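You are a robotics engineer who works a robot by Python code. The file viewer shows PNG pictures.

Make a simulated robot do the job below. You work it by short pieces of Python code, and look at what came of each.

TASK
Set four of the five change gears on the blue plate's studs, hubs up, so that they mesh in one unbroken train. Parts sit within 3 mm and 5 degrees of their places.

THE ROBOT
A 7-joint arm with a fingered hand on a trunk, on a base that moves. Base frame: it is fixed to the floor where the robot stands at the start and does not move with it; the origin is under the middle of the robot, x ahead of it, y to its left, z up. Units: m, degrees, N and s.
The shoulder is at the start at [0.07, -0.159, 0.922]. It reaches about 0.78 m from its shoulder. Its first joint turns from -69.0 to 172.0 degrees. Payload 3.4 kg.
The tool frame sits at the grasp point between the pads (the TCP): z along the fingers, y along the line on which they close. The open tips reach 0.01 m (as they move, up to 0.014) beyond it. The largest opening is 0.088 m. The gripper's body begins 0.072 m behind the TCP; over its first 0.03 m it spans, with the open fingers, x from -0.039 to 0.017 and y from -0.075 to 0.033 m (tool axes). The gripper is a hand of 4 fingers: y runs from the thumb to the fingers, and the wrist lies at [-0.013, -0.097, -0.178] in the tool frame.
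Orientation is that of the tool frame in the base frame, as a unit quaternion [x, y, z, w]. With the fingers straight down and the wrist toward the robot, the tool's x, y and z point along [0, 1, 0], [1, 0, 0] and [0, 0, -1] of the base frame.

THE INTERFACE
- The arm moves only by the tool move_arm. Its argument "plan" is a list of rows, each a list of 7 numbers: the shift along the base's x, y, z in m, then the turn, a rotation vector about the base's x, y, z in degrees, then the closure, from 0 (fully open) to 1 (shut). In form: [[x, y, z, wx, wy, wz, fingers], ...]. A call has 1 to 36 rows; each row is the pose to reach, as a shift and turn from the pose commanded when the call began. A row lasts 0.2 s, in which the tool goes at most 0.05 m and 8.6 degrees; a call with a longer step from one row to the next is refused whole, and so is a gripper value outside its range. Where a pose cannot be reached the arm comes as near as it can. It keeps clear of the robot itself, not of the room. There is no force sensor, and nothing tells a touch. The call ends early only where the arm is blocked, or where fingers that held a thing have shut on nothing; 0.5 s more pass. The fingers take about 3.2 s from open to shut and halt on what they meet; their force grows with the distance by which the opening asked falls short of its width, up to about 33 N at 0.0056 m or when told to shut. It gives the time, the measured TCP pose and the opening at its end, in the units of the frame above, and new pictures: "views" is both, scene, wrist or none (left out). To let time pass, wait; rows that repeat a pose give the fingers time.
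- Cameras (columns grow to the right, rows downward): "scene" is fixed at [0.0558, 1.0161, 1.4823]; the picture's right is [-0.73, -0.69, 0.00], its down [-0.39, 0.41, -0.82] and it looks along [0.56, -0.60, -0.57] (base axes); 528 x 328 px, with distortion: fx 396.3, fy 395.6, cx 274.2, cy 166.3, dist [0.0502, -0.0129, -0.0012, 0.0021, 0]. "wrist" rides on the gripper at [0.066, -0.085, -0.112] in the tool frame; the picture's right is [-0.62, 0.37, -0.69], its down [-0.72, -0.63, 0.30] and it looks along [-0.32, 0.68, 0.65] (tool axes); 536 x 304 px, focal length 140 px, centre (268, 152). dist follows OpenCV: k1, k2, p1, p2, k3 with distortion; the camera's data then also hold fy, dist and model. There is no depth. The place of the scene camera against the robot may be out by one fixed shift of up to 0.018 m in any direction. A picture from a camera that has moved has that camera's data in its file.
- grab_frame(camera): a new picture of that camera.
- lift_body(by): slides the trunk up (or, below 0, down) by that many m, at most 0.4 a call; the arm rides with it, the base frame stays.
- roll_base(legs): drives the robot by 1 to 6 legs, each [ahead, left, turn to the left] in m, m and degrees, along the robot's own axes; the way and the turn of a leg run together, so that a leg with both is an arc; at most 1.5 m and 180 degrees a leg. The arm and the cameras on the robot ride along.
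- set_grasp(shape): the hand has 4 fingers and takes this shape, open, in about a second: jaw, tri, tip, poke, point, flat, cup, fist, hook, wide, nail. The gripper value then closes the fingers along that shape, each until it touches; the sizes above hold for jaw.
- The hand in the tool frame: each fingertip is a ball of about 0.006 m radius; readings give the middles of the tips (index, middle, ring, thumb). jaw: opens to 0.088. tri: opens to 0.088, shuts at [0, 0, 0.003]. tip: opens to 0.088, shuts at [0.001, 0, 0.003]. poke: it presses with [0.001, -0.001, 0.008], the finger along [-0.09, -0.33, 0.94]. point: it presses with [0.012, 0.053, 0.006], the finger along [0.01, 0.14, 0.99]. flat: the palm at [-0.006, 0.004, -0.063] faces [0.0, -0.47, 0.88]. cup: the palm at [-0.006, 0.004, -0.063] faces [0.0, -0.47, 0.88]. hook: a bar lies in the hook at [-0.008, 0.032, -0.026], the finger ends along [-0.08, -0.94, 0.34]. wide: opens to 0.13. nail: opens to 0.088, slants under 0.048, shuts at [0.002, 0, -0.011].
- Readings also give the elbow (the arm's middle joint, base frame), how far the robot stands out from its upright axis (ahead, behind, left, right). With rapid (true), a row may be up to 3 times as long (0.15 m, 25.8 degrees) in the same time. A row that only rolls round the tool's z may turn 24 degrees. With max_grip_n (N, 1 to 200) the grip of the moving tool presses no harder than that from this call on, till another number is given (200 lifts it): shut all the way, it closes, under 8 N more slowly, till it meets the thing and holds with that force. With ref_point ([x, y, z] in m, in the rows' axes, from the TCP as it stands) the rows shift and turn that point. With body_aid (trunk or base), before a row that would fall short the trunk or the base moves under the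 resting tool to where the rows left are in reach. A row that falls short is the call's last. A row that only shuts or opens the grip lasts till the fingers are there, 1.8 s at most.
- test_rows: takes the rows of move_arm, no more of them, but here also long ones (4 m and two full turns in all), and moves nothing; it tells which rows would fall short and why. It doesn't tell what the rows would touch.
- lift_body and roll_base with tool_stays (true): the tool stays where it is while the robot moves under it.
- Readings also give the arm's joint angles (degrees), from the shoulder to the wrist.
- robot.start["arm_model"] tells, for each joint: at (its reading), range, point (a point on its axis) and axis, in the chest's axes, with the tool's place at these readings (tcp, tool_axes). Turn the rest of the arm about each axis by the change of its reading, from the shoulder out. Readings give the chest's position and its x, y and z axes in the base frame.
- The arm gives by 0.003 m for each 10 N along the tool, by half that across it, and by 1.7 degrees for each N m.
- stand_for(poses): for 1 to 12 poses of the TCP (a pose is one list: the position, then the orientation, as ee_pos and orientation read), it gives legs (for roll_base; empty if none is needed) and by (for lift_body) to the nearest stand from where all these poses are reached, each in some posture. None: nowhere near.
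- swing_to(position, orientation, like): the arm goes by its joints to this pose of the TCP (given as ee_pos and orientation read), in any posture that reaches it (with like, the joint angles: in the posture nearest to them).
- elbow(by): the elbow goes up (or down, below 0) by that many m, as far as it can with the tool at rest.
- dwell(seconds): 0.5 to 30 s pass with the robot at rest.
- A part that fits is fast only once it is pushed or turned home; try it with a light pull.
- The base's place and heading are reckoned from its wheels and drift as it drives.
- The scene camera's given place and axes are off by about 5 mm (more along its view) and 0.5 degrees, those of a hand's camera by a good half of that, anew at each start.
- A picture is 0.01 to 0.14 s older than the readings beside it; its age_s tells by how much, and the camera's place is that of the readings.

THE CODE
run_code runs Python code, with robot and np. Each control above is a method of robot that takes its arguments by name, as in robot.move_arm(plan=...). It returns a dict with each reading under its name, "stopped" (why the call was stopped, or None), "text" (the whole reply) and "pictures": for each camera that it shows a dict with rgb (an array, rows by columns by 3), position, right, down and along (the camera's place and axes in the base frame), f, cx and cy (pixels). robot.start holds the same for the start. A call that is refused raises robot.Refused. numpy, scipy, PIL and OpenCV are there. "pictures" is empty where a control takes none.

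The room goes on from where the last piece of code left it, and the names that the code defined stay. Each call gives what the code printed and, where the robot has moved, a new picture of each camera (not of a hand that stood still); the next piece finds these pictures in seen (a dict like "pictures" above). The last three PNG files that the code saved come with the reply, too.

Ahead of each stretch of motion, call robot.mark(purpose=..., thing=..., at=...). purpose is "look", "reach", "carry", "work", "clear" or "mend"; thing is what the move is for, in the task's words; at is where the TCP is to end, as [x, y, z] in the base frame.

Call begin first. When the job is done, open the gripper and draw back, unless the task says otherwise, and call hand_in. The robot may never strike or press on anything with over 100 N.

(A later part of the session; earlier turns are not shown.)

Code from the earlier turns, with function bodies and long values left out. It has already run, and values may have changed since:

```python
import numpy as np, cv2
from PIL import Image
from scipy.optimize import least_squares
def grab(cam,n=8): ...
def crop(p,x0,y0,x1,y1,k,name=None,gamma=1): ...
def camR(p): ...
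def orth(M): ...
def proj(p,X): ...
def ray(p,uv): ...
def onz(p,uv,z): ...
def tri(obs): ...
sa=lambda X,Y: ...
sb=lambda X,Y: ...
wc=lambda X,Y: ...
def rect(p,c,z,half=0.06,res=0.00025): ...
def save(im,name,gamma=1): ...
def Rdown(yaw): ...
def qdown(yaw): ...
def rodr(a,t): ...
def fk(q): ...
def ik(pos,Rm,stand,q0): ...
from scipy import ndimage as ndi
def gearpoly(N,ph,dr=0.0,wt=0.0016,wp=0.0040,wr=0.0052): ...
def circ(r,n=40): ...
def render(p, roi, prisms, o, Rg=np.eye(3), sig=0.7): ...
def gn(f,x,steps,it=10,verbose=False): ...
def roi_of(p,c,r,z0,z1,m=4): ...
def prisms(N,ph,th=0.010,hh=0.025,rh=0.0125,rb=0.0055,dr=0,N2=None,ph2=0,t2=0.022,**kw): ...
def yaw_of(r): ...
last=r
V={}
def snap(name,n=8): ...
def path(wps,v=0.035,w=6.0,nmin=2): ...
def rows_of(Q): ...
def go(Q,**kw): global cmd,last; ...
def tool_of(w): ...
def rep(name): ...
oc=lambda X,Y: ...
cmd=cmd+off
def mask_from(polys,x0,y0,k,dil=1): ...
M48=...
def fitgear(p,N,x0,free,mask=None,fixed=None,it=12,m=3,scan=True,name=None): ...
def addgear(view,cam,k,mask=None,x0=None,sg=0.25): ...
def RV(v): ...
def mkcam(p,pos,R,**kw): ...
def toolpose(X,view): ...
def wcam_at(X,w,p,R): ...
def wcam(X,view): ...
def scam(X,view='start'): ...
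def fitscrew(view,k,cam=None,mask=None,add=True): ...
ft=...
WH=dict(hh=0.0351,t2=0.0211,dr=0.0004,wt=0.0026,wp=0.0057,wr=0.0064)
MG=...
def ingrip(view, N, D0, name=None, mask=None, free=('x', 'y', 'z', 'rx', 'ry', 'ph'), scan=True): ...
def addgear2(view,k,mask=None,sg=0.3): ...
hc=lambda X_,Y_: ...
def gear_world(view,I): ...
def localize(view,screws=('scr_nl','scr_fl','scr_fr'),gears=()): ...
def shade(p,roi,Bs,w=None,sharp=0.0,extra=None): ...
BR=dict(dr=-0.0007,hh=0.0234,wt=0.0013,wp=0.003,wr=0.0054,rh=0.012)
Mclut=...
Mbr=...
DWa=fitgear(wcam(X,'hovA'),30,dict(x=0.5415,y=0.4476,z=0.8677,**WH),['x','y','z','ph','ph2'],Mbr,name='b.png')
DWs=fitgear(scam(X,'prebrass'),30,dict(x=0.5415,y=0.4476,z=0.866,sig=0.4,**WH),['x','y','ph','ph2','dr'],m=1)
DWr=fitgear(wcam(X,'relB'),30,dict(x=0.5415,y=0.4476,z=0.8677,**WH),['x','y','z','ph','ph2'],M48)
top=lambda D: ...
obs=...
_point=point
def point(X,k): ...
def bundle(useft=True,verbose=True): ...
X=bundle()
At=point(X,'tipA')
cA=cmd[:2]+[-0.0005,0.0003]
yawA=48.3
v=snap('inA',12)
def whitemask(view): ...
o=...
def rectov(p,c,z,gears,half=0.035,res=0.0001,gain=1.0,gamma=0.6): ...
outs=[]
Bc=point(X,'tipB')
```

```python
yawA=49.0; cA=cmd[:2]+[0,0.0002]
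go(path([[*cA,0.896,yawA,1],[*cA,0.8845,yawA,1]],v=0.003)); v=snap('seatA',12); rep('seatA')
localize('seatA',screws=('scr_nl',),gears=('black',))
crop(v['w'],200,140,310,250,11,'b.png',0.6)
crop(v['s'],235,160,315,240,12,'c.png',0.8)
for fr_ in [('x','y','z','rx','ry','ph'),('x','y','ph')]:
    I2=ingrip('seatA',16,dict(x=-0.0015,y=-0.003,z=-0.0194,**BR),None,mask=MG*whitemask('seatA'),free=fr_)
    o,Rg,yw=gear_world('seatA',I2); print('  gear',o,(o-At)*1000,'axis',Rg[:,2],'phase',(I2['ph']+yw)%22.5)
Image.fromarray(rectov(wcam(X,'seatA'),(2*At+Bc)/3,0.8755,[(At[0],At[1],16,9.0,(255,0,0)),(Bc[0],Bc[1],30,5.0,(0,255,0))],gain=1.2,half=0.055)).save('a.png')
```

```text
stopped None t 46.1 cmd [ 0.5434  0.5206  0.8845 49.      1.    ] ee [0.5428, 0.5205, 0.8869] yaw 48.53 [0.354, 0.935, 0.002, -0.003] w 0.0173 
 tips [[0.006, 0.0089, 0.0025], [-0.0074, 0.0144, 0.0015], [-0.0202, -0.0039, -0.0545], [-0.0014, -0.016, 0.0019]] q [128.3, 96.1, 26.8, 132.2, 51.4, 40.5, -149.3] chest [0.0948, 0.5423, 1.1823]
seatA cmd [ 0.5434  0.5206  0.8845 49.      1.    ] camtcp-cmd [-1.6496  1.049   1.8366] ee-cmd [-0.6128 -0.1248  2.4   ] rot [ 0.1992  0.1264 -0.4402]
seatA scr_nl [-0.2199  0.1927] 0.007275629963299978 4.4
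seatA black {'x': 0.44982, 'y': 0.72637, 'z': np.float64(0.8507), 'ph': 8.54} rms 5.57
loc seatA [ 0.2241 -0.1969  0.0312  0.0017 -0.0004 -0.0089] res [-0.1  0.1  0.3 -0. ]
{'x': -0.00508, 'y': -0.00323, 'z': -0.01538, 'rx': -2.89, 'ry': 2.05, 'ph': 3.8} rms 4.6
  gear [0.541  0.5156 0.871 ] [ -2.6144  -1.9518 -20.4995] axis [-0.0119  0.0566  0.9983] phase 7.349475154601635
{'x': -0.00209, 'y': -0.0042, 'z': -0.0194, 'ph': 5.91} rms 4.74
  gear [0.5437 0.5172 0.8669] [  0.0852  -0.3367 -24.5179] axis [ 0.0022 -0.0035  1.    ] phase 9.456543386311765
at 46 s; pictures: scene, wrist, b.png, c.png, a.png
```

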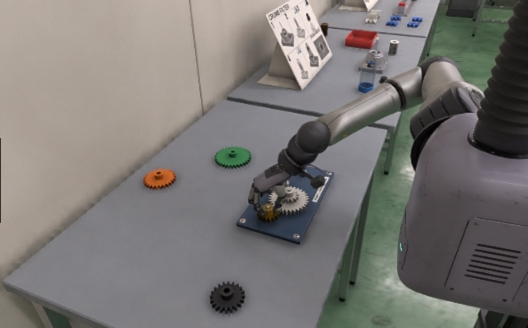

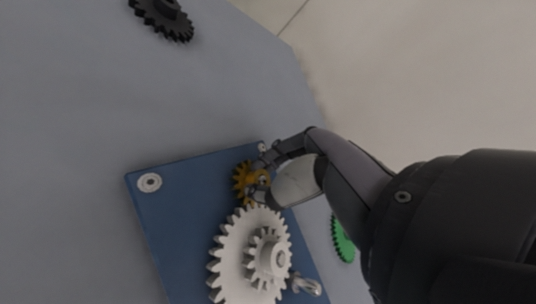

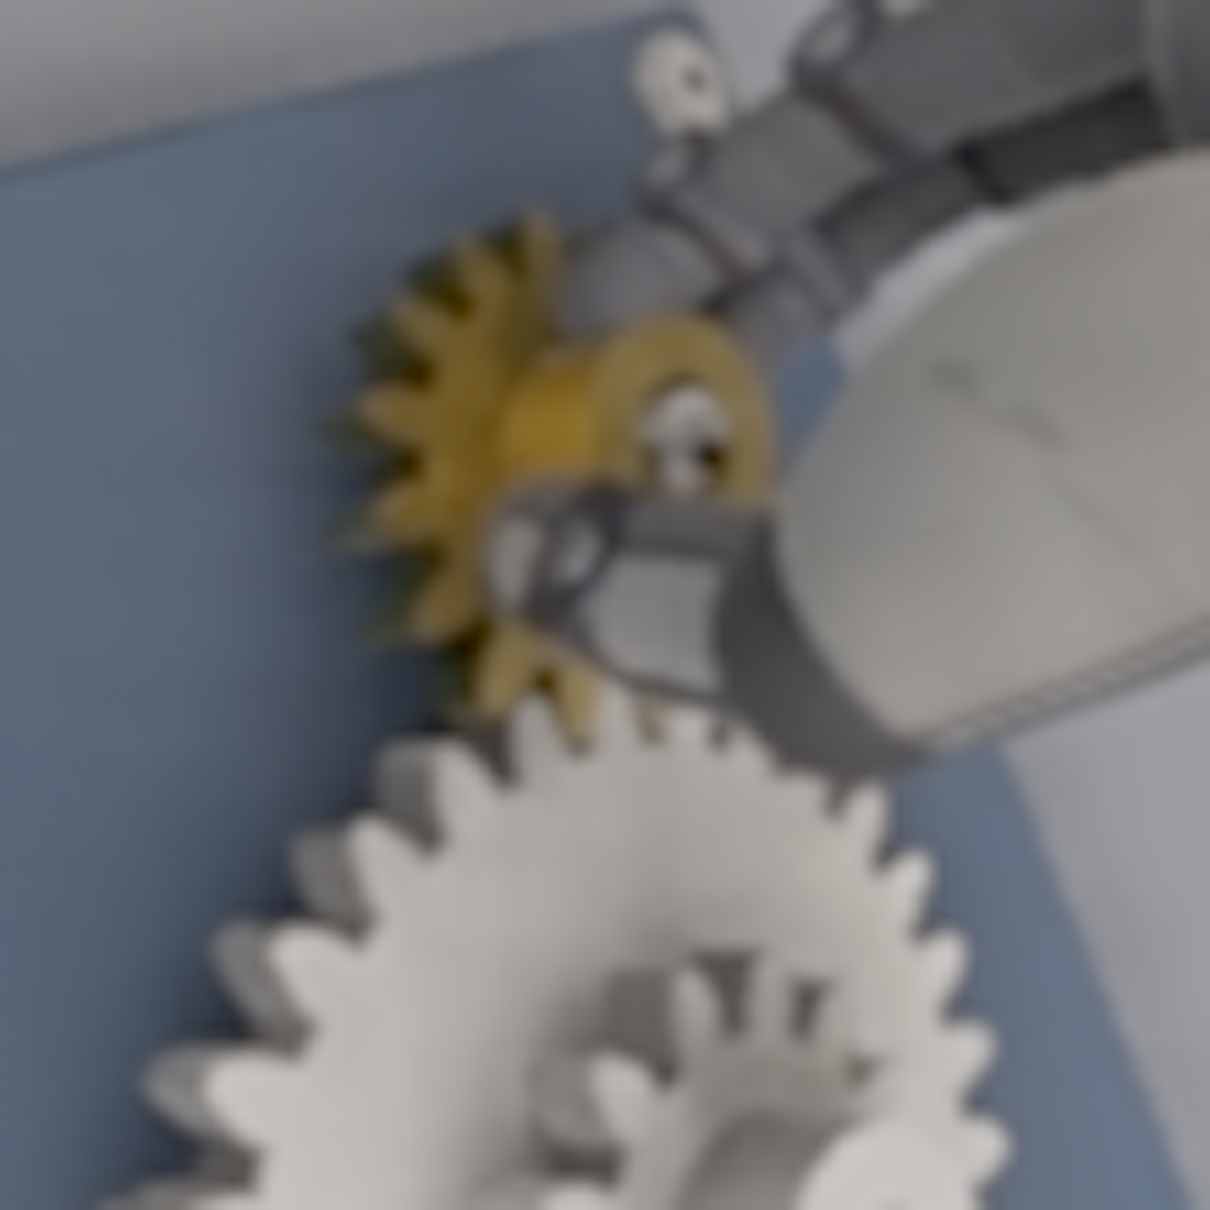

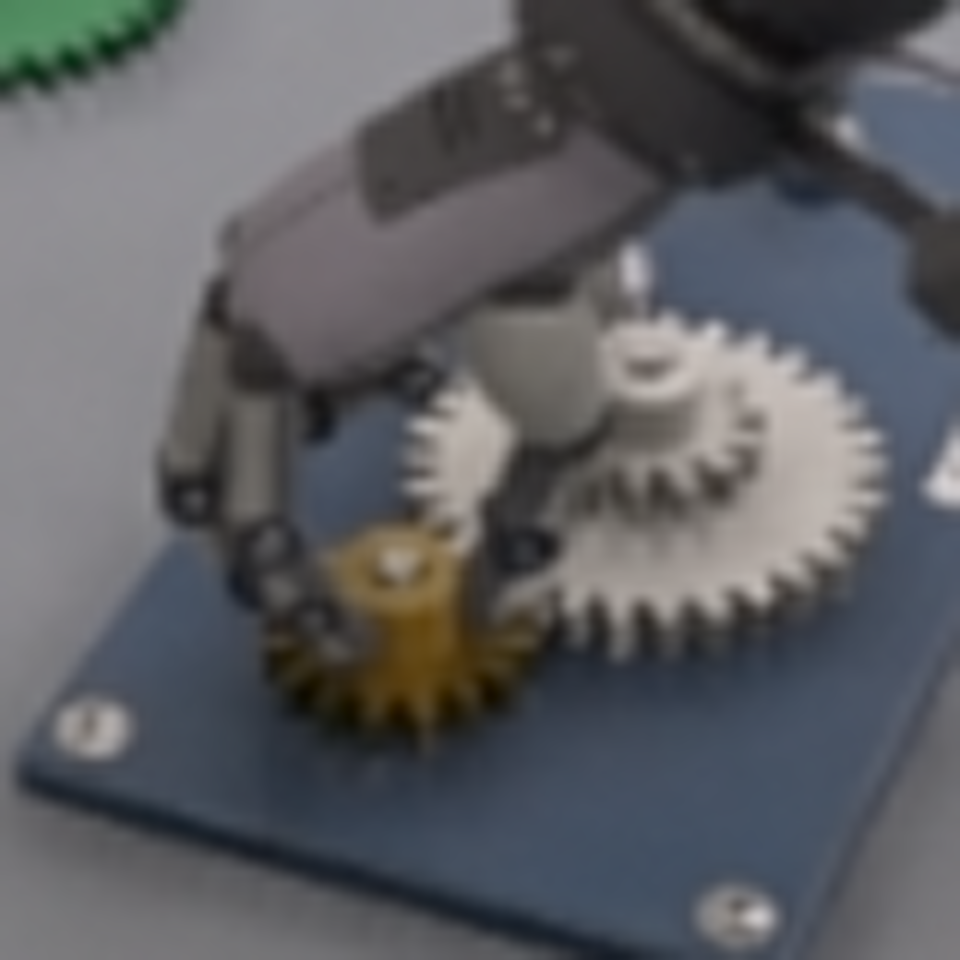

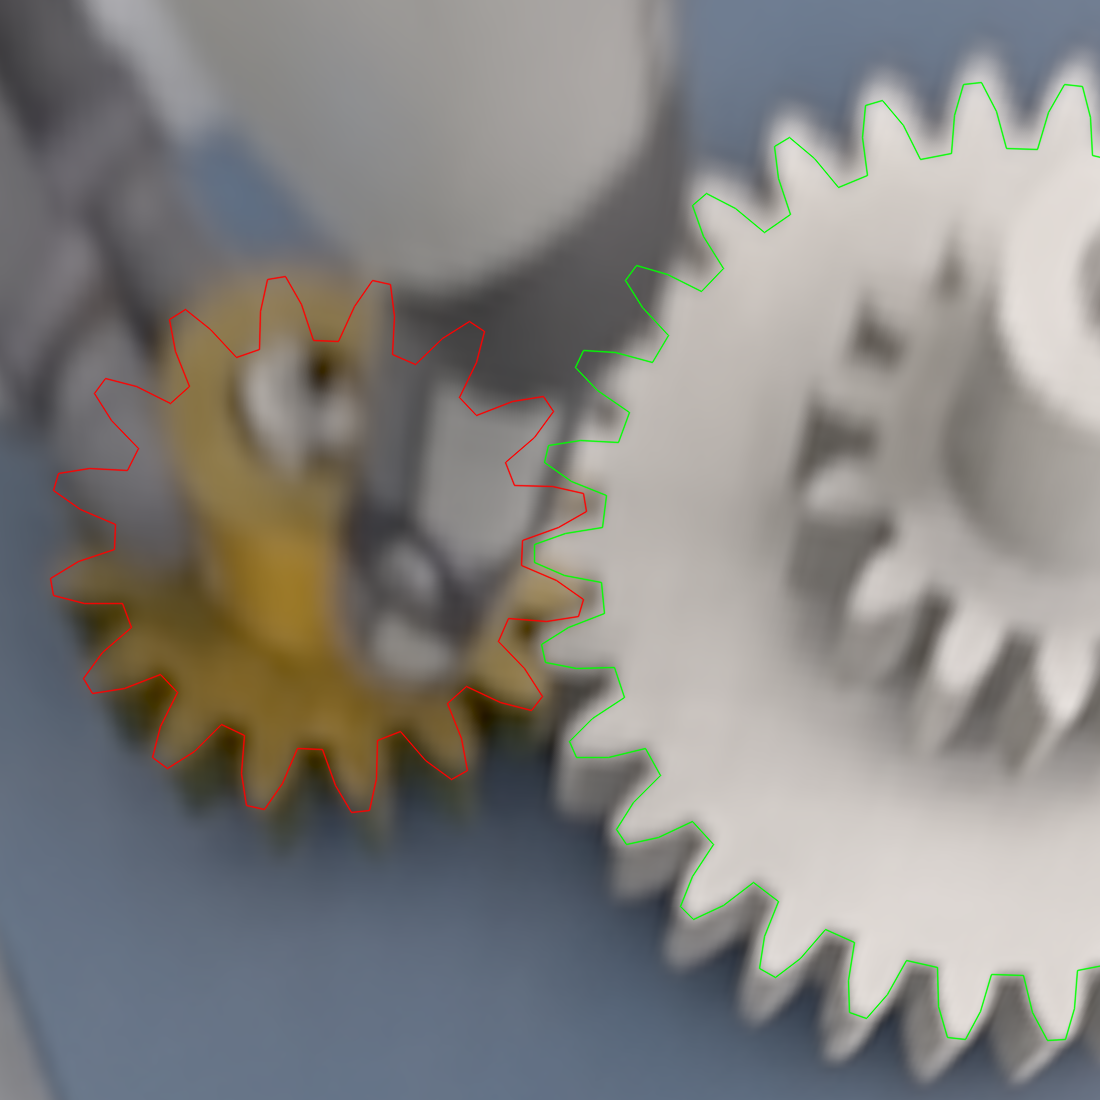

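```python
robot.mark(purpose='clear',thing='brass change gear',at=[float(cA[0]),float(cA[1]),0.915])
go(np.array([[*cA,0.8865,yawA,0.75],[*cA,0.8865,yawA,0.48]]))
v=snap('relA'); rep('relA')
crop(v['w'],200,140,310,250,11,'b.png',0.6)
assert last['width']>0.04
g=point(X,'g_orange')
Q=path([[cA[0]+0.001,cA[1]+0.001,0.913,yawA,0.48],[0.60,0.537,0.937,41,0.48],[0.82,0.59,0.92,12,0.48],[g[0],g[1],0.892,8,0.48]],v=0.03)
t=robot.test_rows(plan=rows_of(np.r_[Q,[[g[0]+0.002,g[1],0.868,8,0.48]]]))['text']; print(len(Q),t)
if t.startswith('every'):
    robot.mark(purpose='reach',thing='orange change gear',at=[float(g[0]),float(g[1]),0.869])
    go(Q); v=snap('preorange'); rep('preorange')
    Do=fitgear(wcam(X,'preorange'),26,dict(x=g[0],y=g[1],z=g[2]-0.009),['x','y','ph','dr','hh','wt','wp','wr'],M48,name='a.png')
    crop(v['s'],235,160,315,240,12,'c.png',0.8)
```

```text
stopped None t 47.6 cmd [ 0.5434  0.5206  0.8865 49.      0.48  ] ee [0.5426, 0.5202, 0.8876] yaw 48.53 [0.354, 0.935, 0.001, -0.003] w 0.0449 
 tips [[0.0064, 0.027, 0.0034], [-0.0076, 0.0294, 0.0028], [-0.0207, -0.0058, -0.0472], [-0.0004, -0.0294, 0.0018]] q [128.3, 96.7, 27.3, 132.4, 52.0, 41.0, -150.2] chest [0.0952, 0.5427, 1.1822]
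relA cmd [ 0.5434  0.5206  0.8865 49.      0.48  ] camtcp-cmd [-1.2424 -1.173  -0.1308] ee-cmd [-0.8128 -0.4248  1.1   ] rot [ 0.2294  0.2231 -0.4305]
16 every row is in reach
fingertips at the last pose, as now bent (base frame): [[0.892, 0.611, 0.866], [0.895, 0.597, 0.866], [0.862, 0.578, 0.916], [0.835, 0.596, 0.867]]
stopped None t 52.2 cmd [0.8637 0.6009 0.892  8.     0.48  ] ee [0.8642, 0.6005, 0.8929] yaw 7.87 [0.657, 0.754, -0.001, 0.002] w 0.0449 
 tips [[0.0064, 0.027, 0.0034], [-0.0076, 0.0294, 0.0043], [-0.0207, -0.0058, -0.0472], [-0.0004, -0.0294, 0.0018]] q [87.4, 25.8, 55.1, 30.2, 101.2, 37.0, -148.1] chest [0.0969, 0.5448, 1.1813]
preorange cmd [0.8637 0.6009 0.892  8.     0.48  ] camtcp-cmd [ 0.1048 -0.1807  0.6168] ee-cmd [ 0.4956 -0.3576  0.9   ] rot [-0.2741 -0.0345 -0.1988]
{'x': 0.86313, 'y': 0.59995, 'z': np.float64(0.8507), 'ph': 11.79, 'dr': -0.00015, 'hh': 0.02343, 'wt': 0.00215, 'wp': 0.00531, 'wr': 0.00626} rms 5.86
at 52 s; pictures: scene, wrist, b.png, a.png, c.png
```

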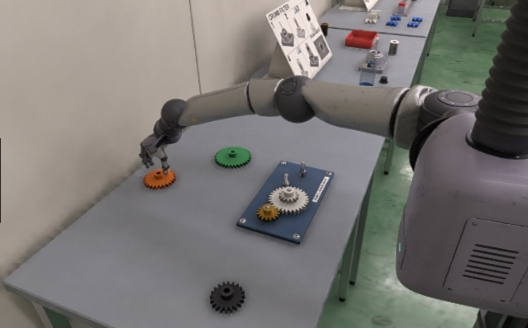

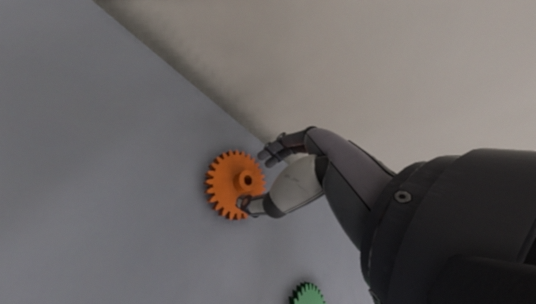

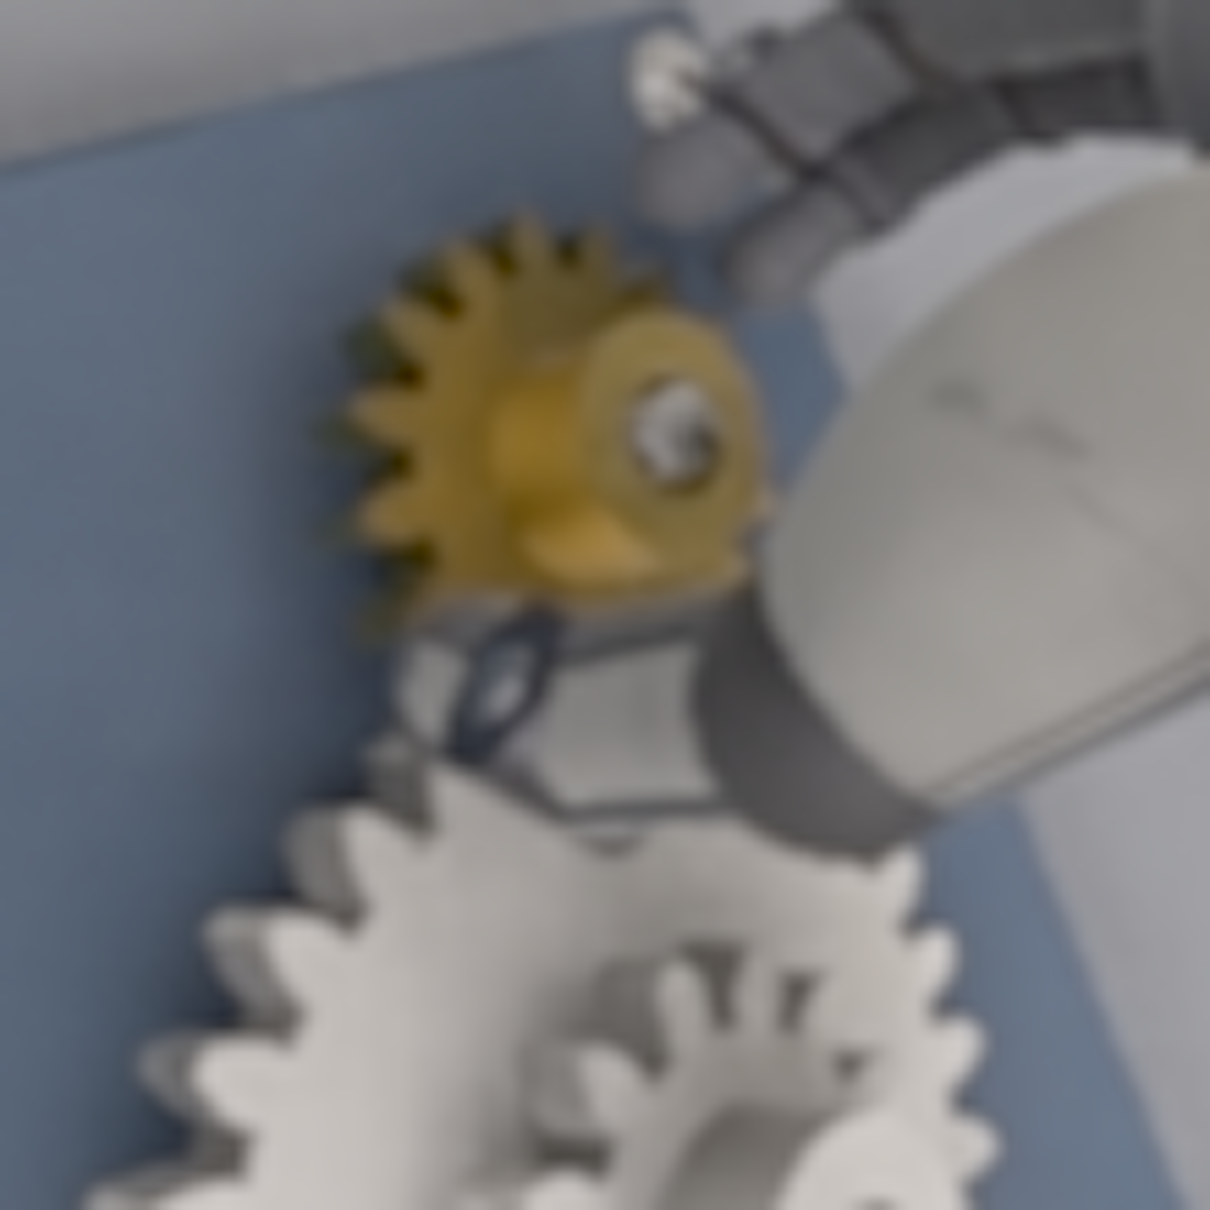

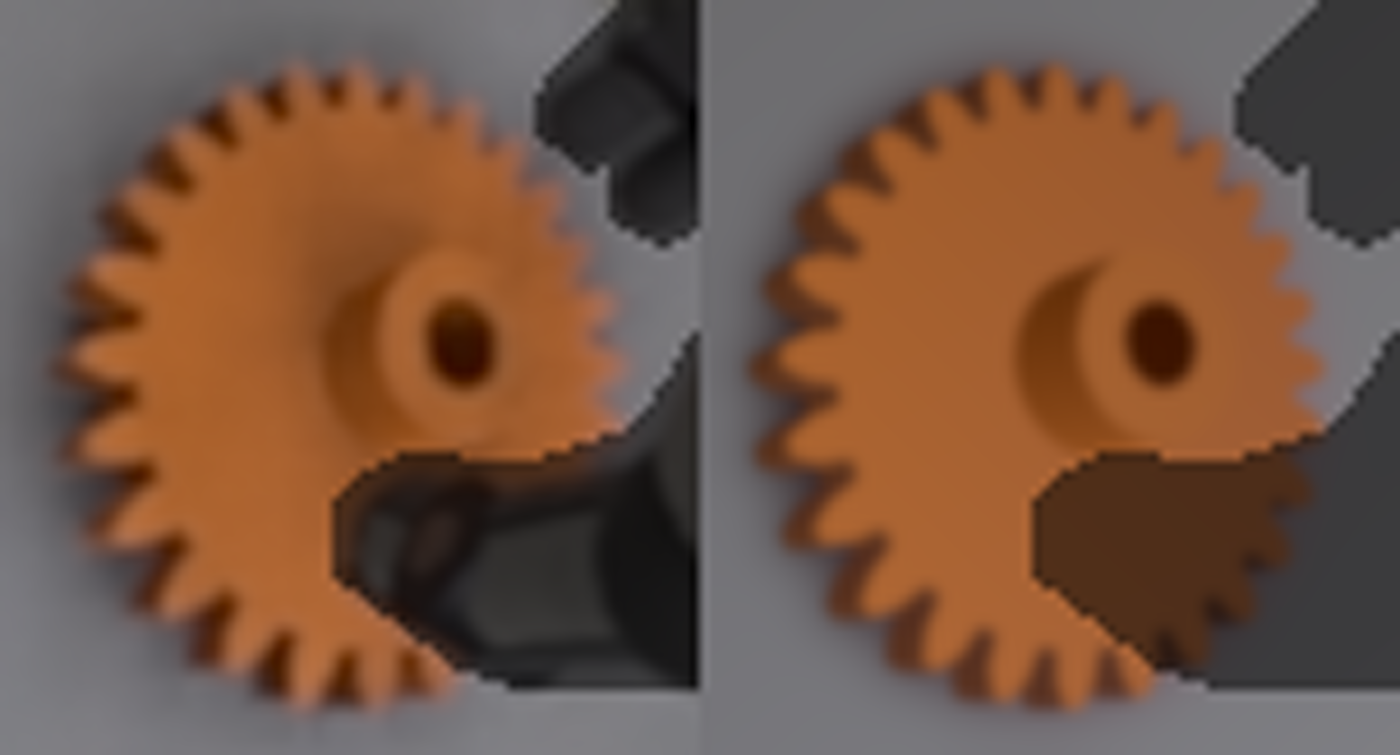

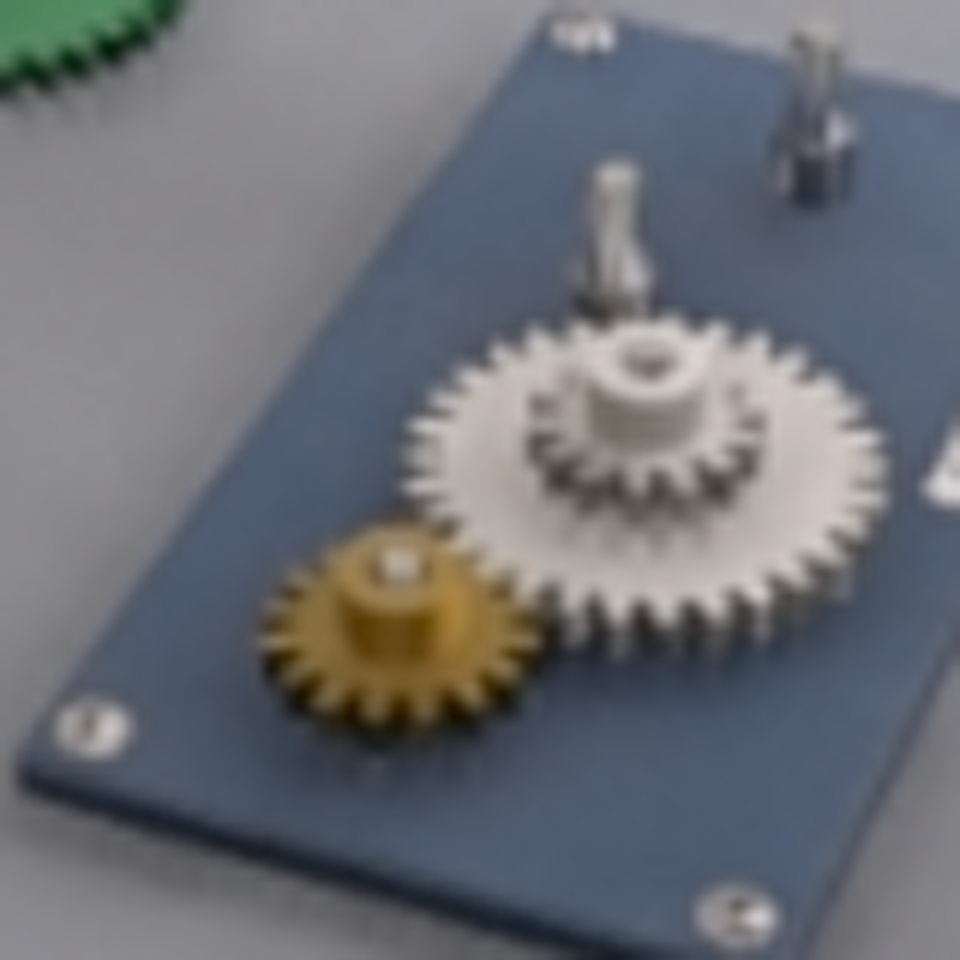

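```python
OR=dict(dr=-0.00015,hh=0.0234,wt=0.0021,wp=0.0053,wr=0.0062)
p,R=toolpose(X,'preorange'); HC=np.array([-0.0016,-0.0003,0])
tgt=np.array([Do['x'],Do['y'],0])-R@HC
c=np.r_[cmd[:2]+tgt[:2]-p[:2],0.8688]; print(c)
Q=path([[c[0],c[1],c[2]+0.010,8,0.5],[*c,8,0.56]],v=0.008)
go(np.r_[Q,[[*c,8,1.0],[*c,8,1.0]]],max_grip_n=15); v=snap('griporange'); rep('griporange')
Ig=ingrip('griporange',26,dict(x=0,y=-0.0013,z=-0.0185,**OR),'a.png')
DWs=fitgear(scam(X,'preorange'),30,dict(x=0.5415,y=0.4476,z=0.8665,sig=0.4,**WH),['x','y','ph','ph2','dr'],m=1)
Bc=point(X,'tipB')
outs=[rectov(wcam(X,vw),Bc,0.8875,[(Bc[0],Bc[1],14,23.4,(255,0,0))],gamma=1.0) for vw in('hovA','inA','seatA')]+[rectov(scam(X,'preorange'),Bc,0.8875,[(Bc[0],Bc[1],14,23.4,(255,0,0))],gamma=1.0)]
Image.fromarray(np.vstack([np.hstack(outs[:2]),np.hstack(outs[2:])])).save('b.png')
```

```text
[0.8631 0.6018 0.8688]
stopped None t 55.6 cmd [0.8631 0.6018 0.8688 8.     1.    ] ee [0.8619, 0.6017, 0.871] yaw 7.87 [0.657, 0.754, -0.001, 0.002] w 0.0159 
 tips [[0.0072, 0.0124, 0.003], [-0.0083, 0.0157, 0.0028], [-0.0211, -0.006, -0.0517], [0.0, -0.0148, 0.0026]] q [83.3, 23.5, 56.6, 25.1, 102.5, 35.5, -150.6] chest [0.0967, 0.5449, 1.1813]
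griporange cmd [0.8631 0.6018 0.8688 8.     1.    ] camtcp-cmd [-1.9546  0.6175 -0.5228] ee-cmd [-1.2092 -0.0534  2.2   ] rot [-0.1458 -0.1469 -0.1718]
{'x': -0.00045, 'y': -0.00273, 'z': -0.01885, 'rx': -0.38, 'ry': 0.02, 'ph': 3.69} rms 6.92
{'x': 0.54164, 'y': 0.44817, 'z': 0.8665, 'ph': 4.64, 'ph2': 22.76, 'dr': -9e-05} rms 16.23
at 56 s; pictures: scene, wrist, a.png, b.png
```

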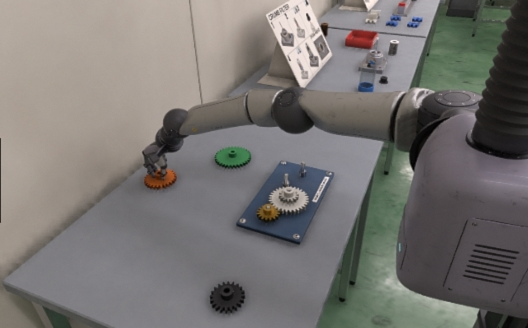

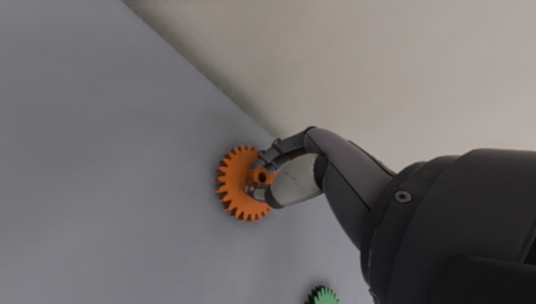

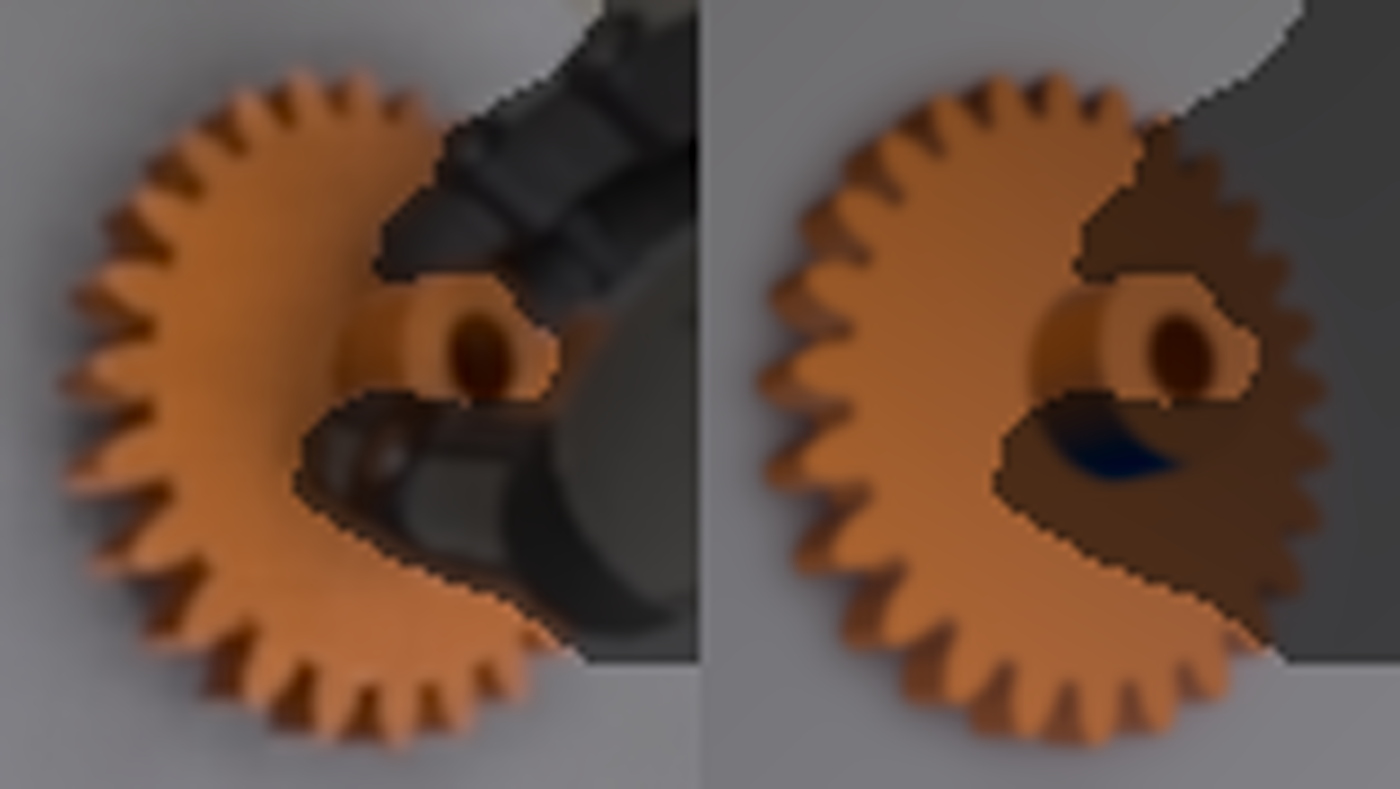

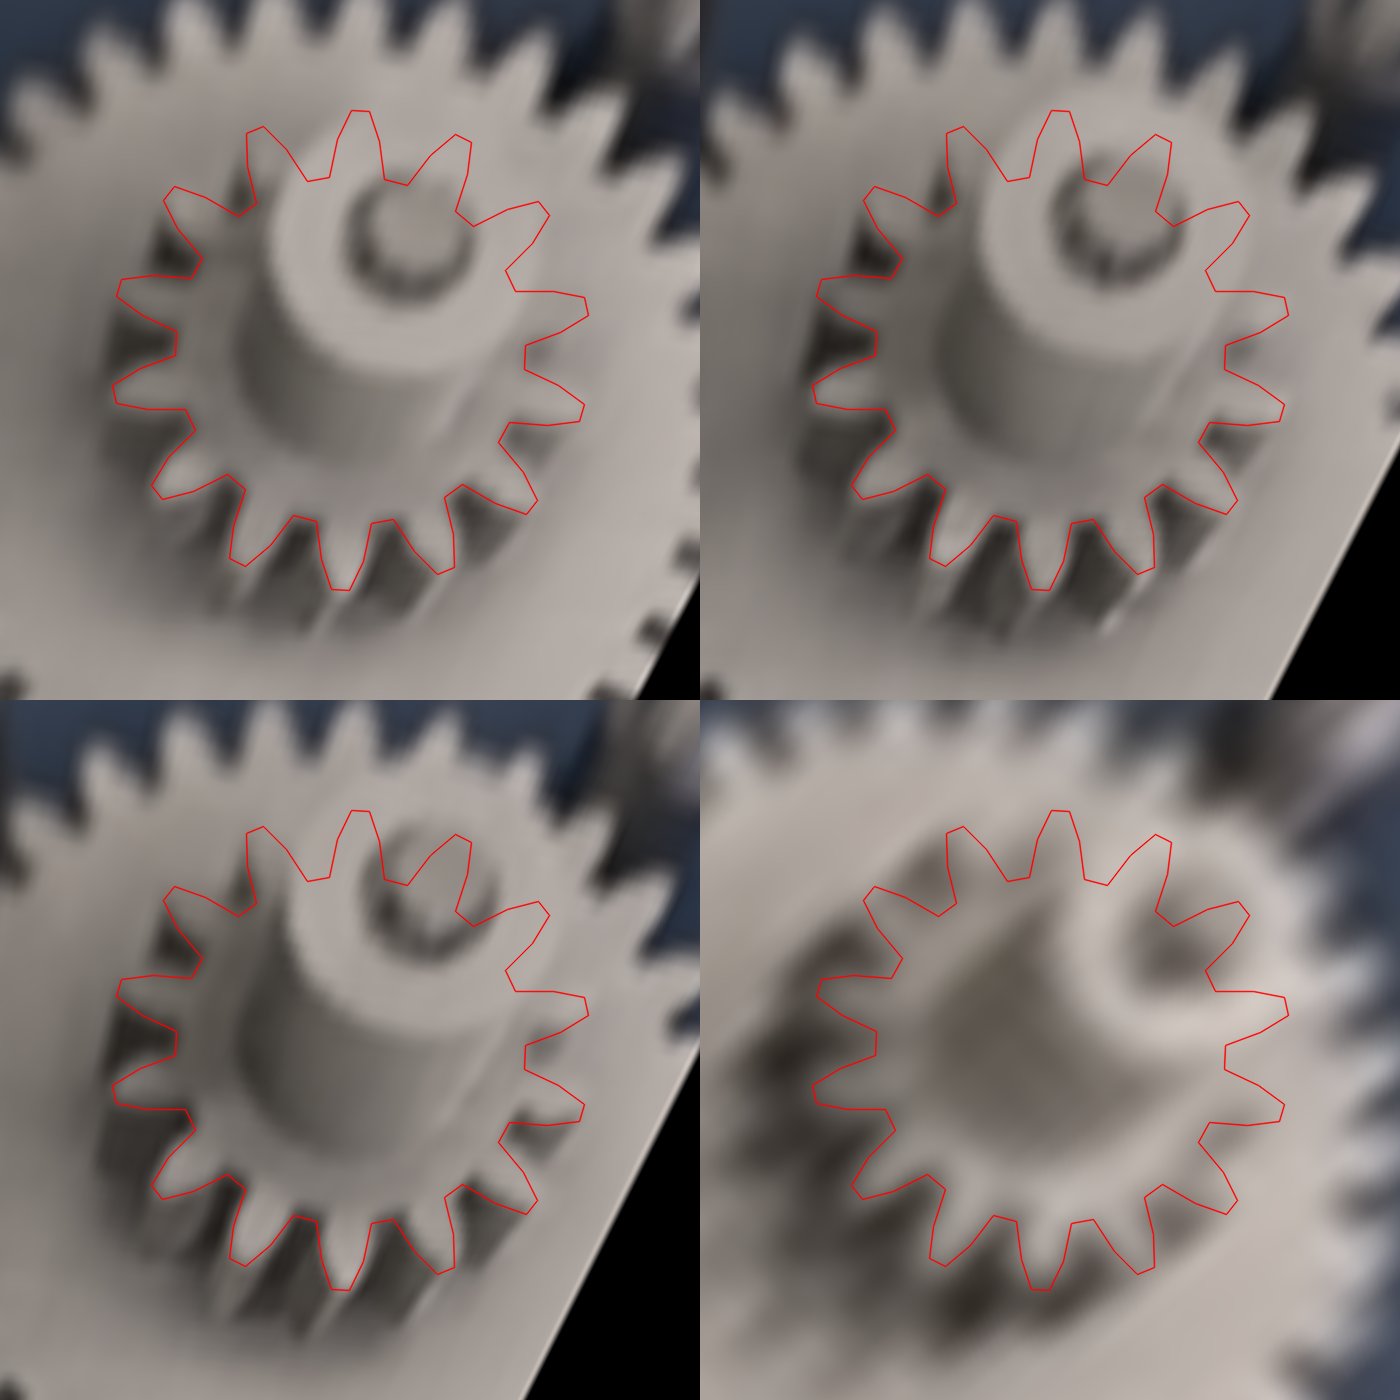

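```python
Ct=point(X,'tipC'); yawC=22.4
cC=Ct[:2]-(Rdown(yawC)@np.array([Ig['y'],Ig['x'],0]))[:2]+[0.0009,0.0]
robot.mark(purpose='carry',thing='orange change gear to its stud',at=[float(cC[0]),float(cC[1]),0.897])
Q=path([[cmd[0]-0.003,cmd[1]-0.002,0.895,8,1],[0.815,0.568,0.935,11,1],[0.635,0.443,0.947,20,1],[*cC,0.928,yawC,1]],v=0.028,w=5)
t=robot.test_rows(plan=rows_of(np.r_[Q,[[*cC,0.894,yawC,1]]]))['text']; print(len(Q),t)
if t.startswith('every'):
    go(Q); v=snap('hovC',12); rep('hovC')
    Ih=ingrip('hovC',26,Ig,'a.png')
    crop(v['w'],70,60,330,304,5,'b.png',0.7)
    crop(v['s'],245,140,325,220,12,'c.png',0.8)
```

```text
18 every row is in reach
fingertips at the last pose, as now bent (base frame): [[0.594, 0.421, 0.892], [0.603, 0.408, 0.892], [0.588, 0.388, 0.948], [0.572, 0.404, 0.893]]
stopped None t 60.5 cmd [ 0.5863  0.4102  0.928  22.4     1.    ] ee [0.5854, 0.4099, 0.9286] yaw 22.43 [0.556, 0.831, 0.003, -0.001] w 0.0155 
 tips [[0.0068, 0.011, 0.0033], [-0.0068, 0.0146, 0.003], [-0.021, -0.0032, -0.0551], [-0.0008, -0.0147, 0.0025]] q [129.4, 119.9, 45.4, 130.6, 55.1, 61.2, -154.1] chest [0.0953, 0.5432, 1.181]
hovC cmd [ 0.5863  0.4102  0.928  22.4     1.    ] camtcp-cmd [-0.1535  0.3436 -1.4709] ee-cmd [-0.8827 -0.3381  0.6   ] rot [ 0.3231  0.0043 -0.0251]
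{'x': -0.0019, 'y': -0.00305, 'z': -0.01873, 'rx': -0.39, 'ry': 2.65, 'ph': 6.76} rms 13.34
at 61 s; pictures: scene, wrist, a.png, b.png, c.png
```

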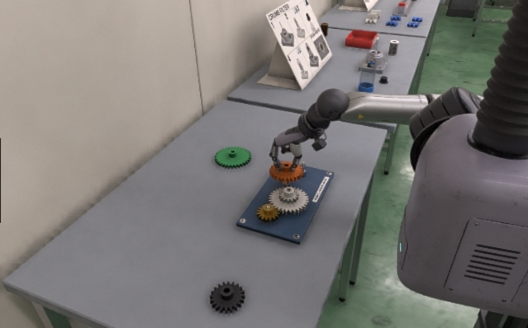

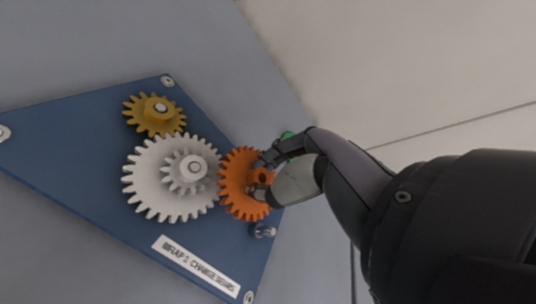

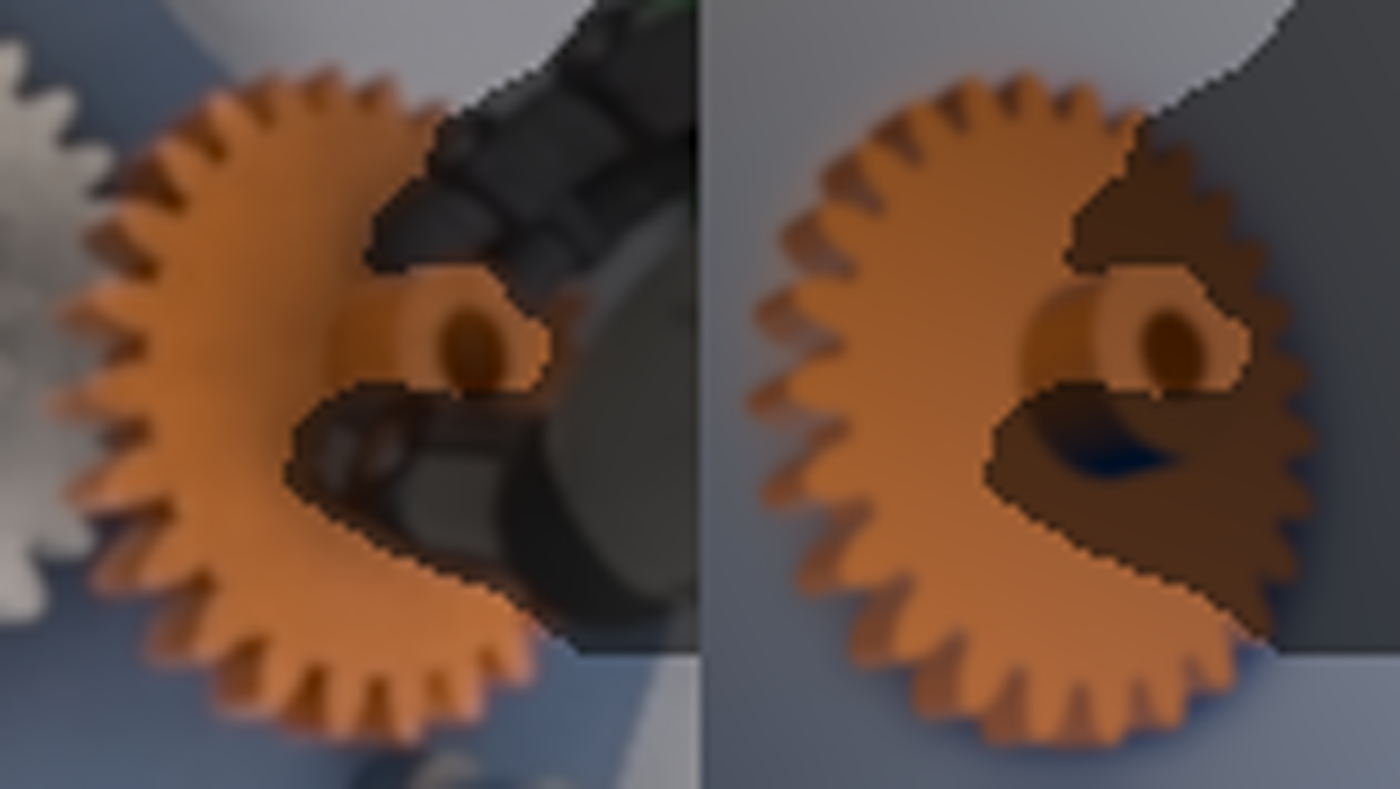

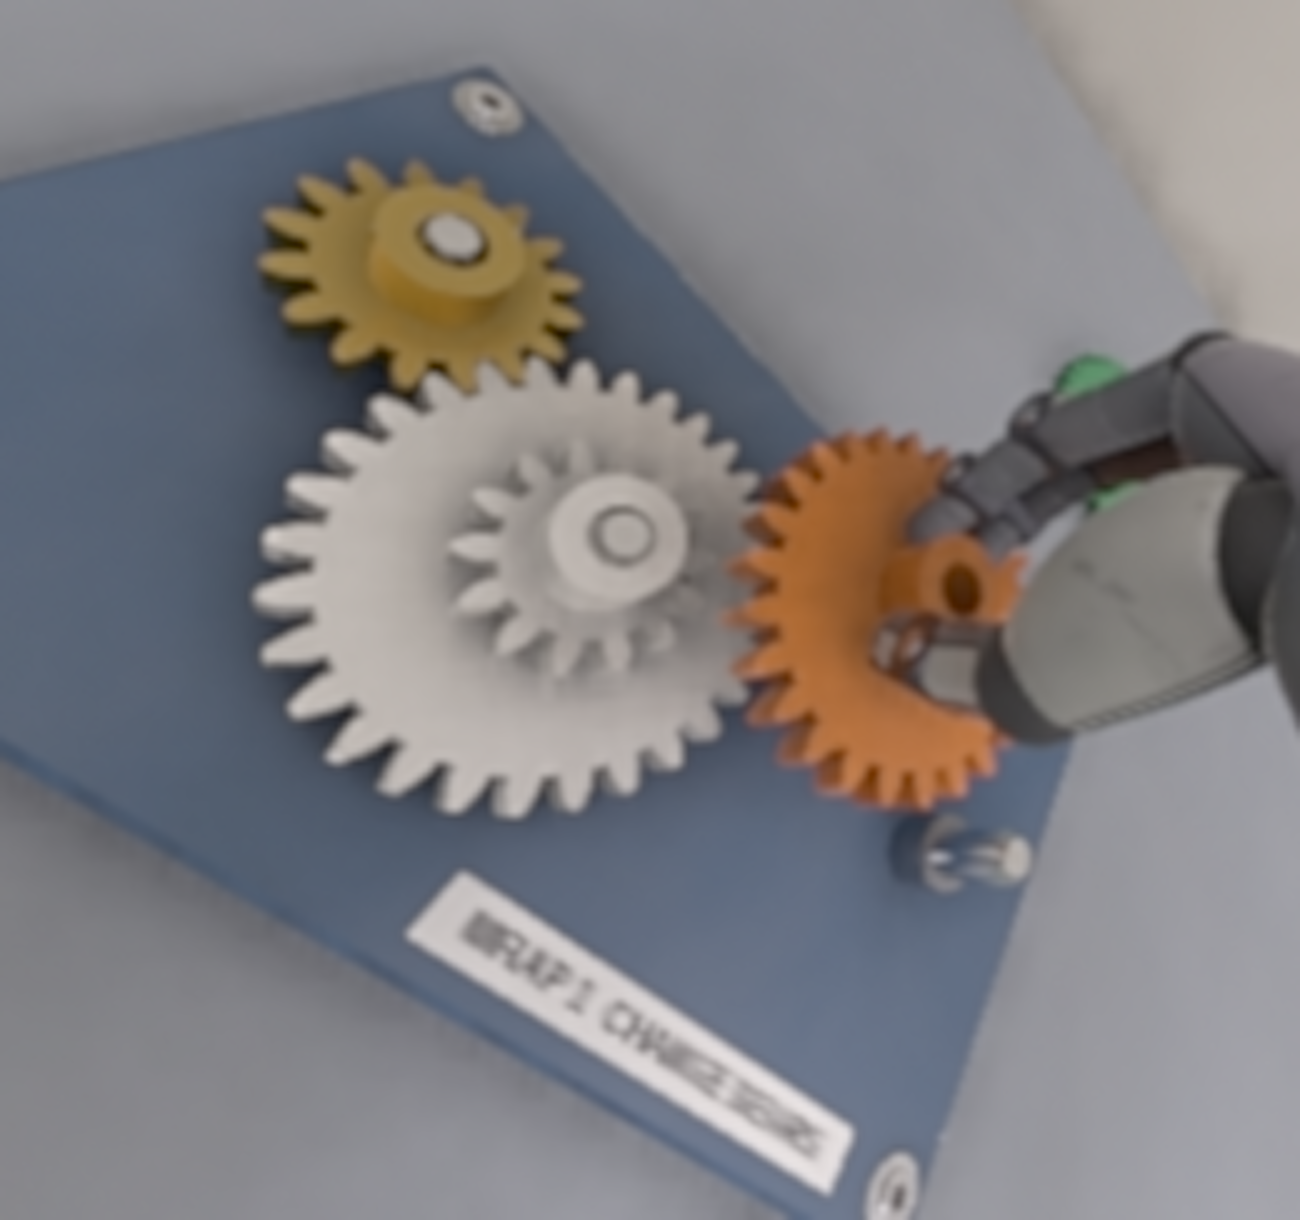

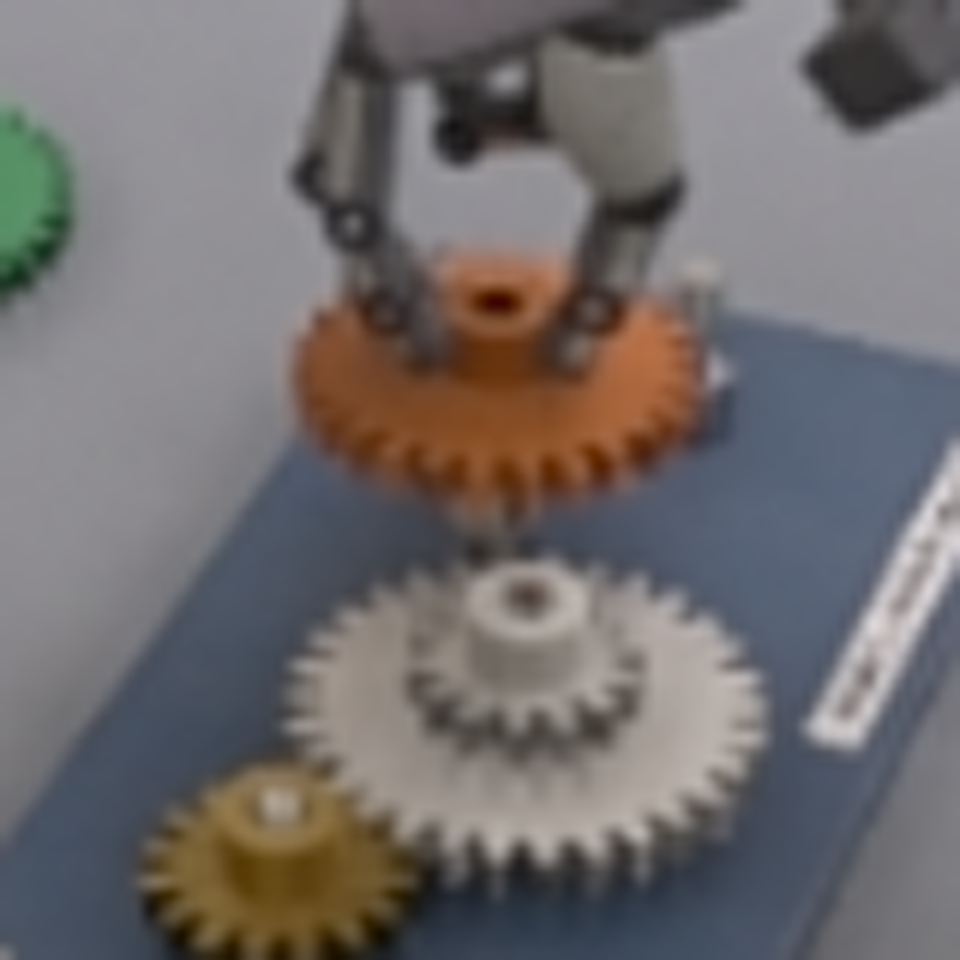

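```python
cc=lambda X_,Y_:(70+X_/5,60+Y_/5)
def colmask(view,kind,cam='w',dil=1):
    I=V[view][cam]['rgb']; r_,g_,b_=I[...,0],I[...,1],I[...,2]
    m=(r_-b_)>0.35*r_
    return 1.0-ndi.binary_dilation(m&(r_>35),iterations=dil)
def addon(view,s_,N,kw,mask,name=None,free=()):
    w=wcam(X,view); c=point(X,'on'+s_)
    D=fitgear(w,N,dict(x=c[0],y=c[1],z=c[2]-0.009,**kw),['x','y','ph','dr']+(['ph2'] if N==30 else [])+list(free),mask,name=name)
    obs[:]=[o for o in obs if o[:3]!=(view,'w','on'+s_)]; obs.append((view,'w','on'+s_,proj(w,top(D)),0.25)); return D
DW=addon('hovC','B',30,WH,colmask('hovC','o'),'b.png'); DA=addon('hovC','A',16,BR,whitemask('hovC'))
obs+=[('hovC','w','tipA',cc(453,234),0.3),('hovC','w','tipB',cc(625,535),0.3),('hovC','w','tipD',cc(1016,860),0.3),('hovC','w','baseD',cc(945,853),0.35)]
localize('hovC',screws=('scr_fl','scr_nr'))
X=bundle()
Ct=point(X,'tipC');Bc=point(X,'tipB')
def chroma(view,cam='w'):
    w=V[view][cam]; I=w['rgb']; ch=np.clip(30+2*(I[...,0]-1.9*I[...,1]+0.9*I[...,2]+0.5*(I[...,0]-I[...,1])),0,255)
    V[view+'_c']=dict(V[view]); V[view+'_c'][cam]={**{k:x for k,x in w.items() if k not in('lin','gam')},'rgb':np.stack([ch,ch,0.5*I[...,0]],-1)}; return view+'_c'
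ingrip(chroma('griporange'),26,Ig)
Ih2=ingrip(chroma('hovC'),26,Ih,'a.png')
Ih3=ingrip('hovC',26,Ih,mask=MG*whitemask('hovC'))
for I_ in (Ih,Ih2,Ih3):
    o,Rg,yw=gear_world('hovC',I_); print('  offset',(o-Ct)*1000,'hub',(o+Rg[:,2]*0.0234-Ct)*1000,'axis',Rg[:,2],'phase',(I_['ph']+yw)%(360/26))
print('scene bore',(onz(scam(X),(245+497/12,140+301/12),o[2]+0.0234)-Ct)*1000)
MS=np.ones((328,528)); MS[140:172,273:283]=0; MS[140:172,289:298]=0; MS[158:180,303:312]=0; MS[182:190,280:292]=0
Ds=fitgear(scam(X,chroma('hovC','s')),26,dict(x=o[0],y=o[1],z=o[2],sig=0.6,**OR),['x','y','ph','dr','rx','ry','sig'],MS,name='c.png',m=1)
```

```text
{'x': 0.54165, 'y': 0.44815, 'z': np.float64(0.8665), 'ph': 4.52, 'dr': 0.00036, 'ph2': 23.47} rms 11.83
{'x': 0.54342, 'y': 0.51644, 'z': np.float64(0.8665), 'ph': 10.06, 'dr': 0.00029} rms 7.69
hovC scr_fl [-0.3399 -0.9182] 0.007500953779802431 6.2
hovC scr_nr [0.2336 0.3978] 0.007021285795275343 6.1
loc hovC [-0.1742 -0.1062  1.0745  0.0358  0.0092 -0.0049] res [ 0.7  0.7 -1.1 -2.   1.   0.5  0.6  0.2 -0.2 -0.1  2.4  0.8 -0.4 -0.3 -1.6 -0.1]
  res hovC w baseD [0.6279 0.2401]
cost 38.74596163082219 201
mount [-5.47  1.18 -2.65 -0.18  0.2  -0.01]
scene [ 4.5  -3.88  1.62  0.12  0.   -0.13]
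drift [-0.13 -0.96 -0.38]
wi [-0.11  0.13]
ftz [0.58]
z [859.76 862.55 865.85 877.3  891.66 902.92 875.4 ]
g_black [449.65 726.38]
g_brass [764.13 693.09]
g_orange [863.26 601.23]
g_green [799.12 397.97]
g_white [691.7  210.97]
A [543.33 517.42]
B [541.7  447.96]
C [585.92 407.51]
D [588.8  337.58]
scr_fl [576.23 568.72]
scr_fr [666.18 328.75]
scr_nr [543.63 282.11]
scr_nl [453.66 521.95]
[np.float64(69.48), np.float64(59.93), np.float64(69.98)]
{'x': -0.00121, 'y': -0.00185, 'z': -0.01752, 'rx': 0.23, 'ry': 0.1, 'ph': 4.21} rms 6.33
{'x': -0.00222, 'y': -0.00177, 'z': -0.01687, 'rx': 0.63, 'ry': 0.9, 'ph': 8.02} rms 7.77
{'x': -0.00176, 'y': -0.00287, 'z': -0.01869, 'rx': 0.15, 'ry': 2.15, 'ph': 7.21} rms 7.65
  offset [-0.5172 -0.3982  5.8045] hub [ 0.4258  0.0225 29.1817] axis [0.0403 0.018  0.999 ] phase 1.4489761746985543
  offset [-1.2954  0.6479  7.6732] hub [-0.853   0.4124 31.0678] axis [ 0.0189 -0.0101  0.9998] phase 2.7103461205972152
  offset [-0.459  -0.1775  5.8483] hub [ 0.3802 -0.0381 29.2328] axis [0.0359 0.006  0.9993] phase 1.8968703954417094
scene bore [ 0.5038  0.0819 29.2483]
{'x': 0.58589, 'y': 0.40921, 'z': np.float64(0.90877), 'ph': 2.5, 'dr': 0.00016, 'rx': 0.11, 'ry': 0.91, 'sig': 1.1} rms 5.21
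at 61 s; pictures: b.png, a.png, c.png
```

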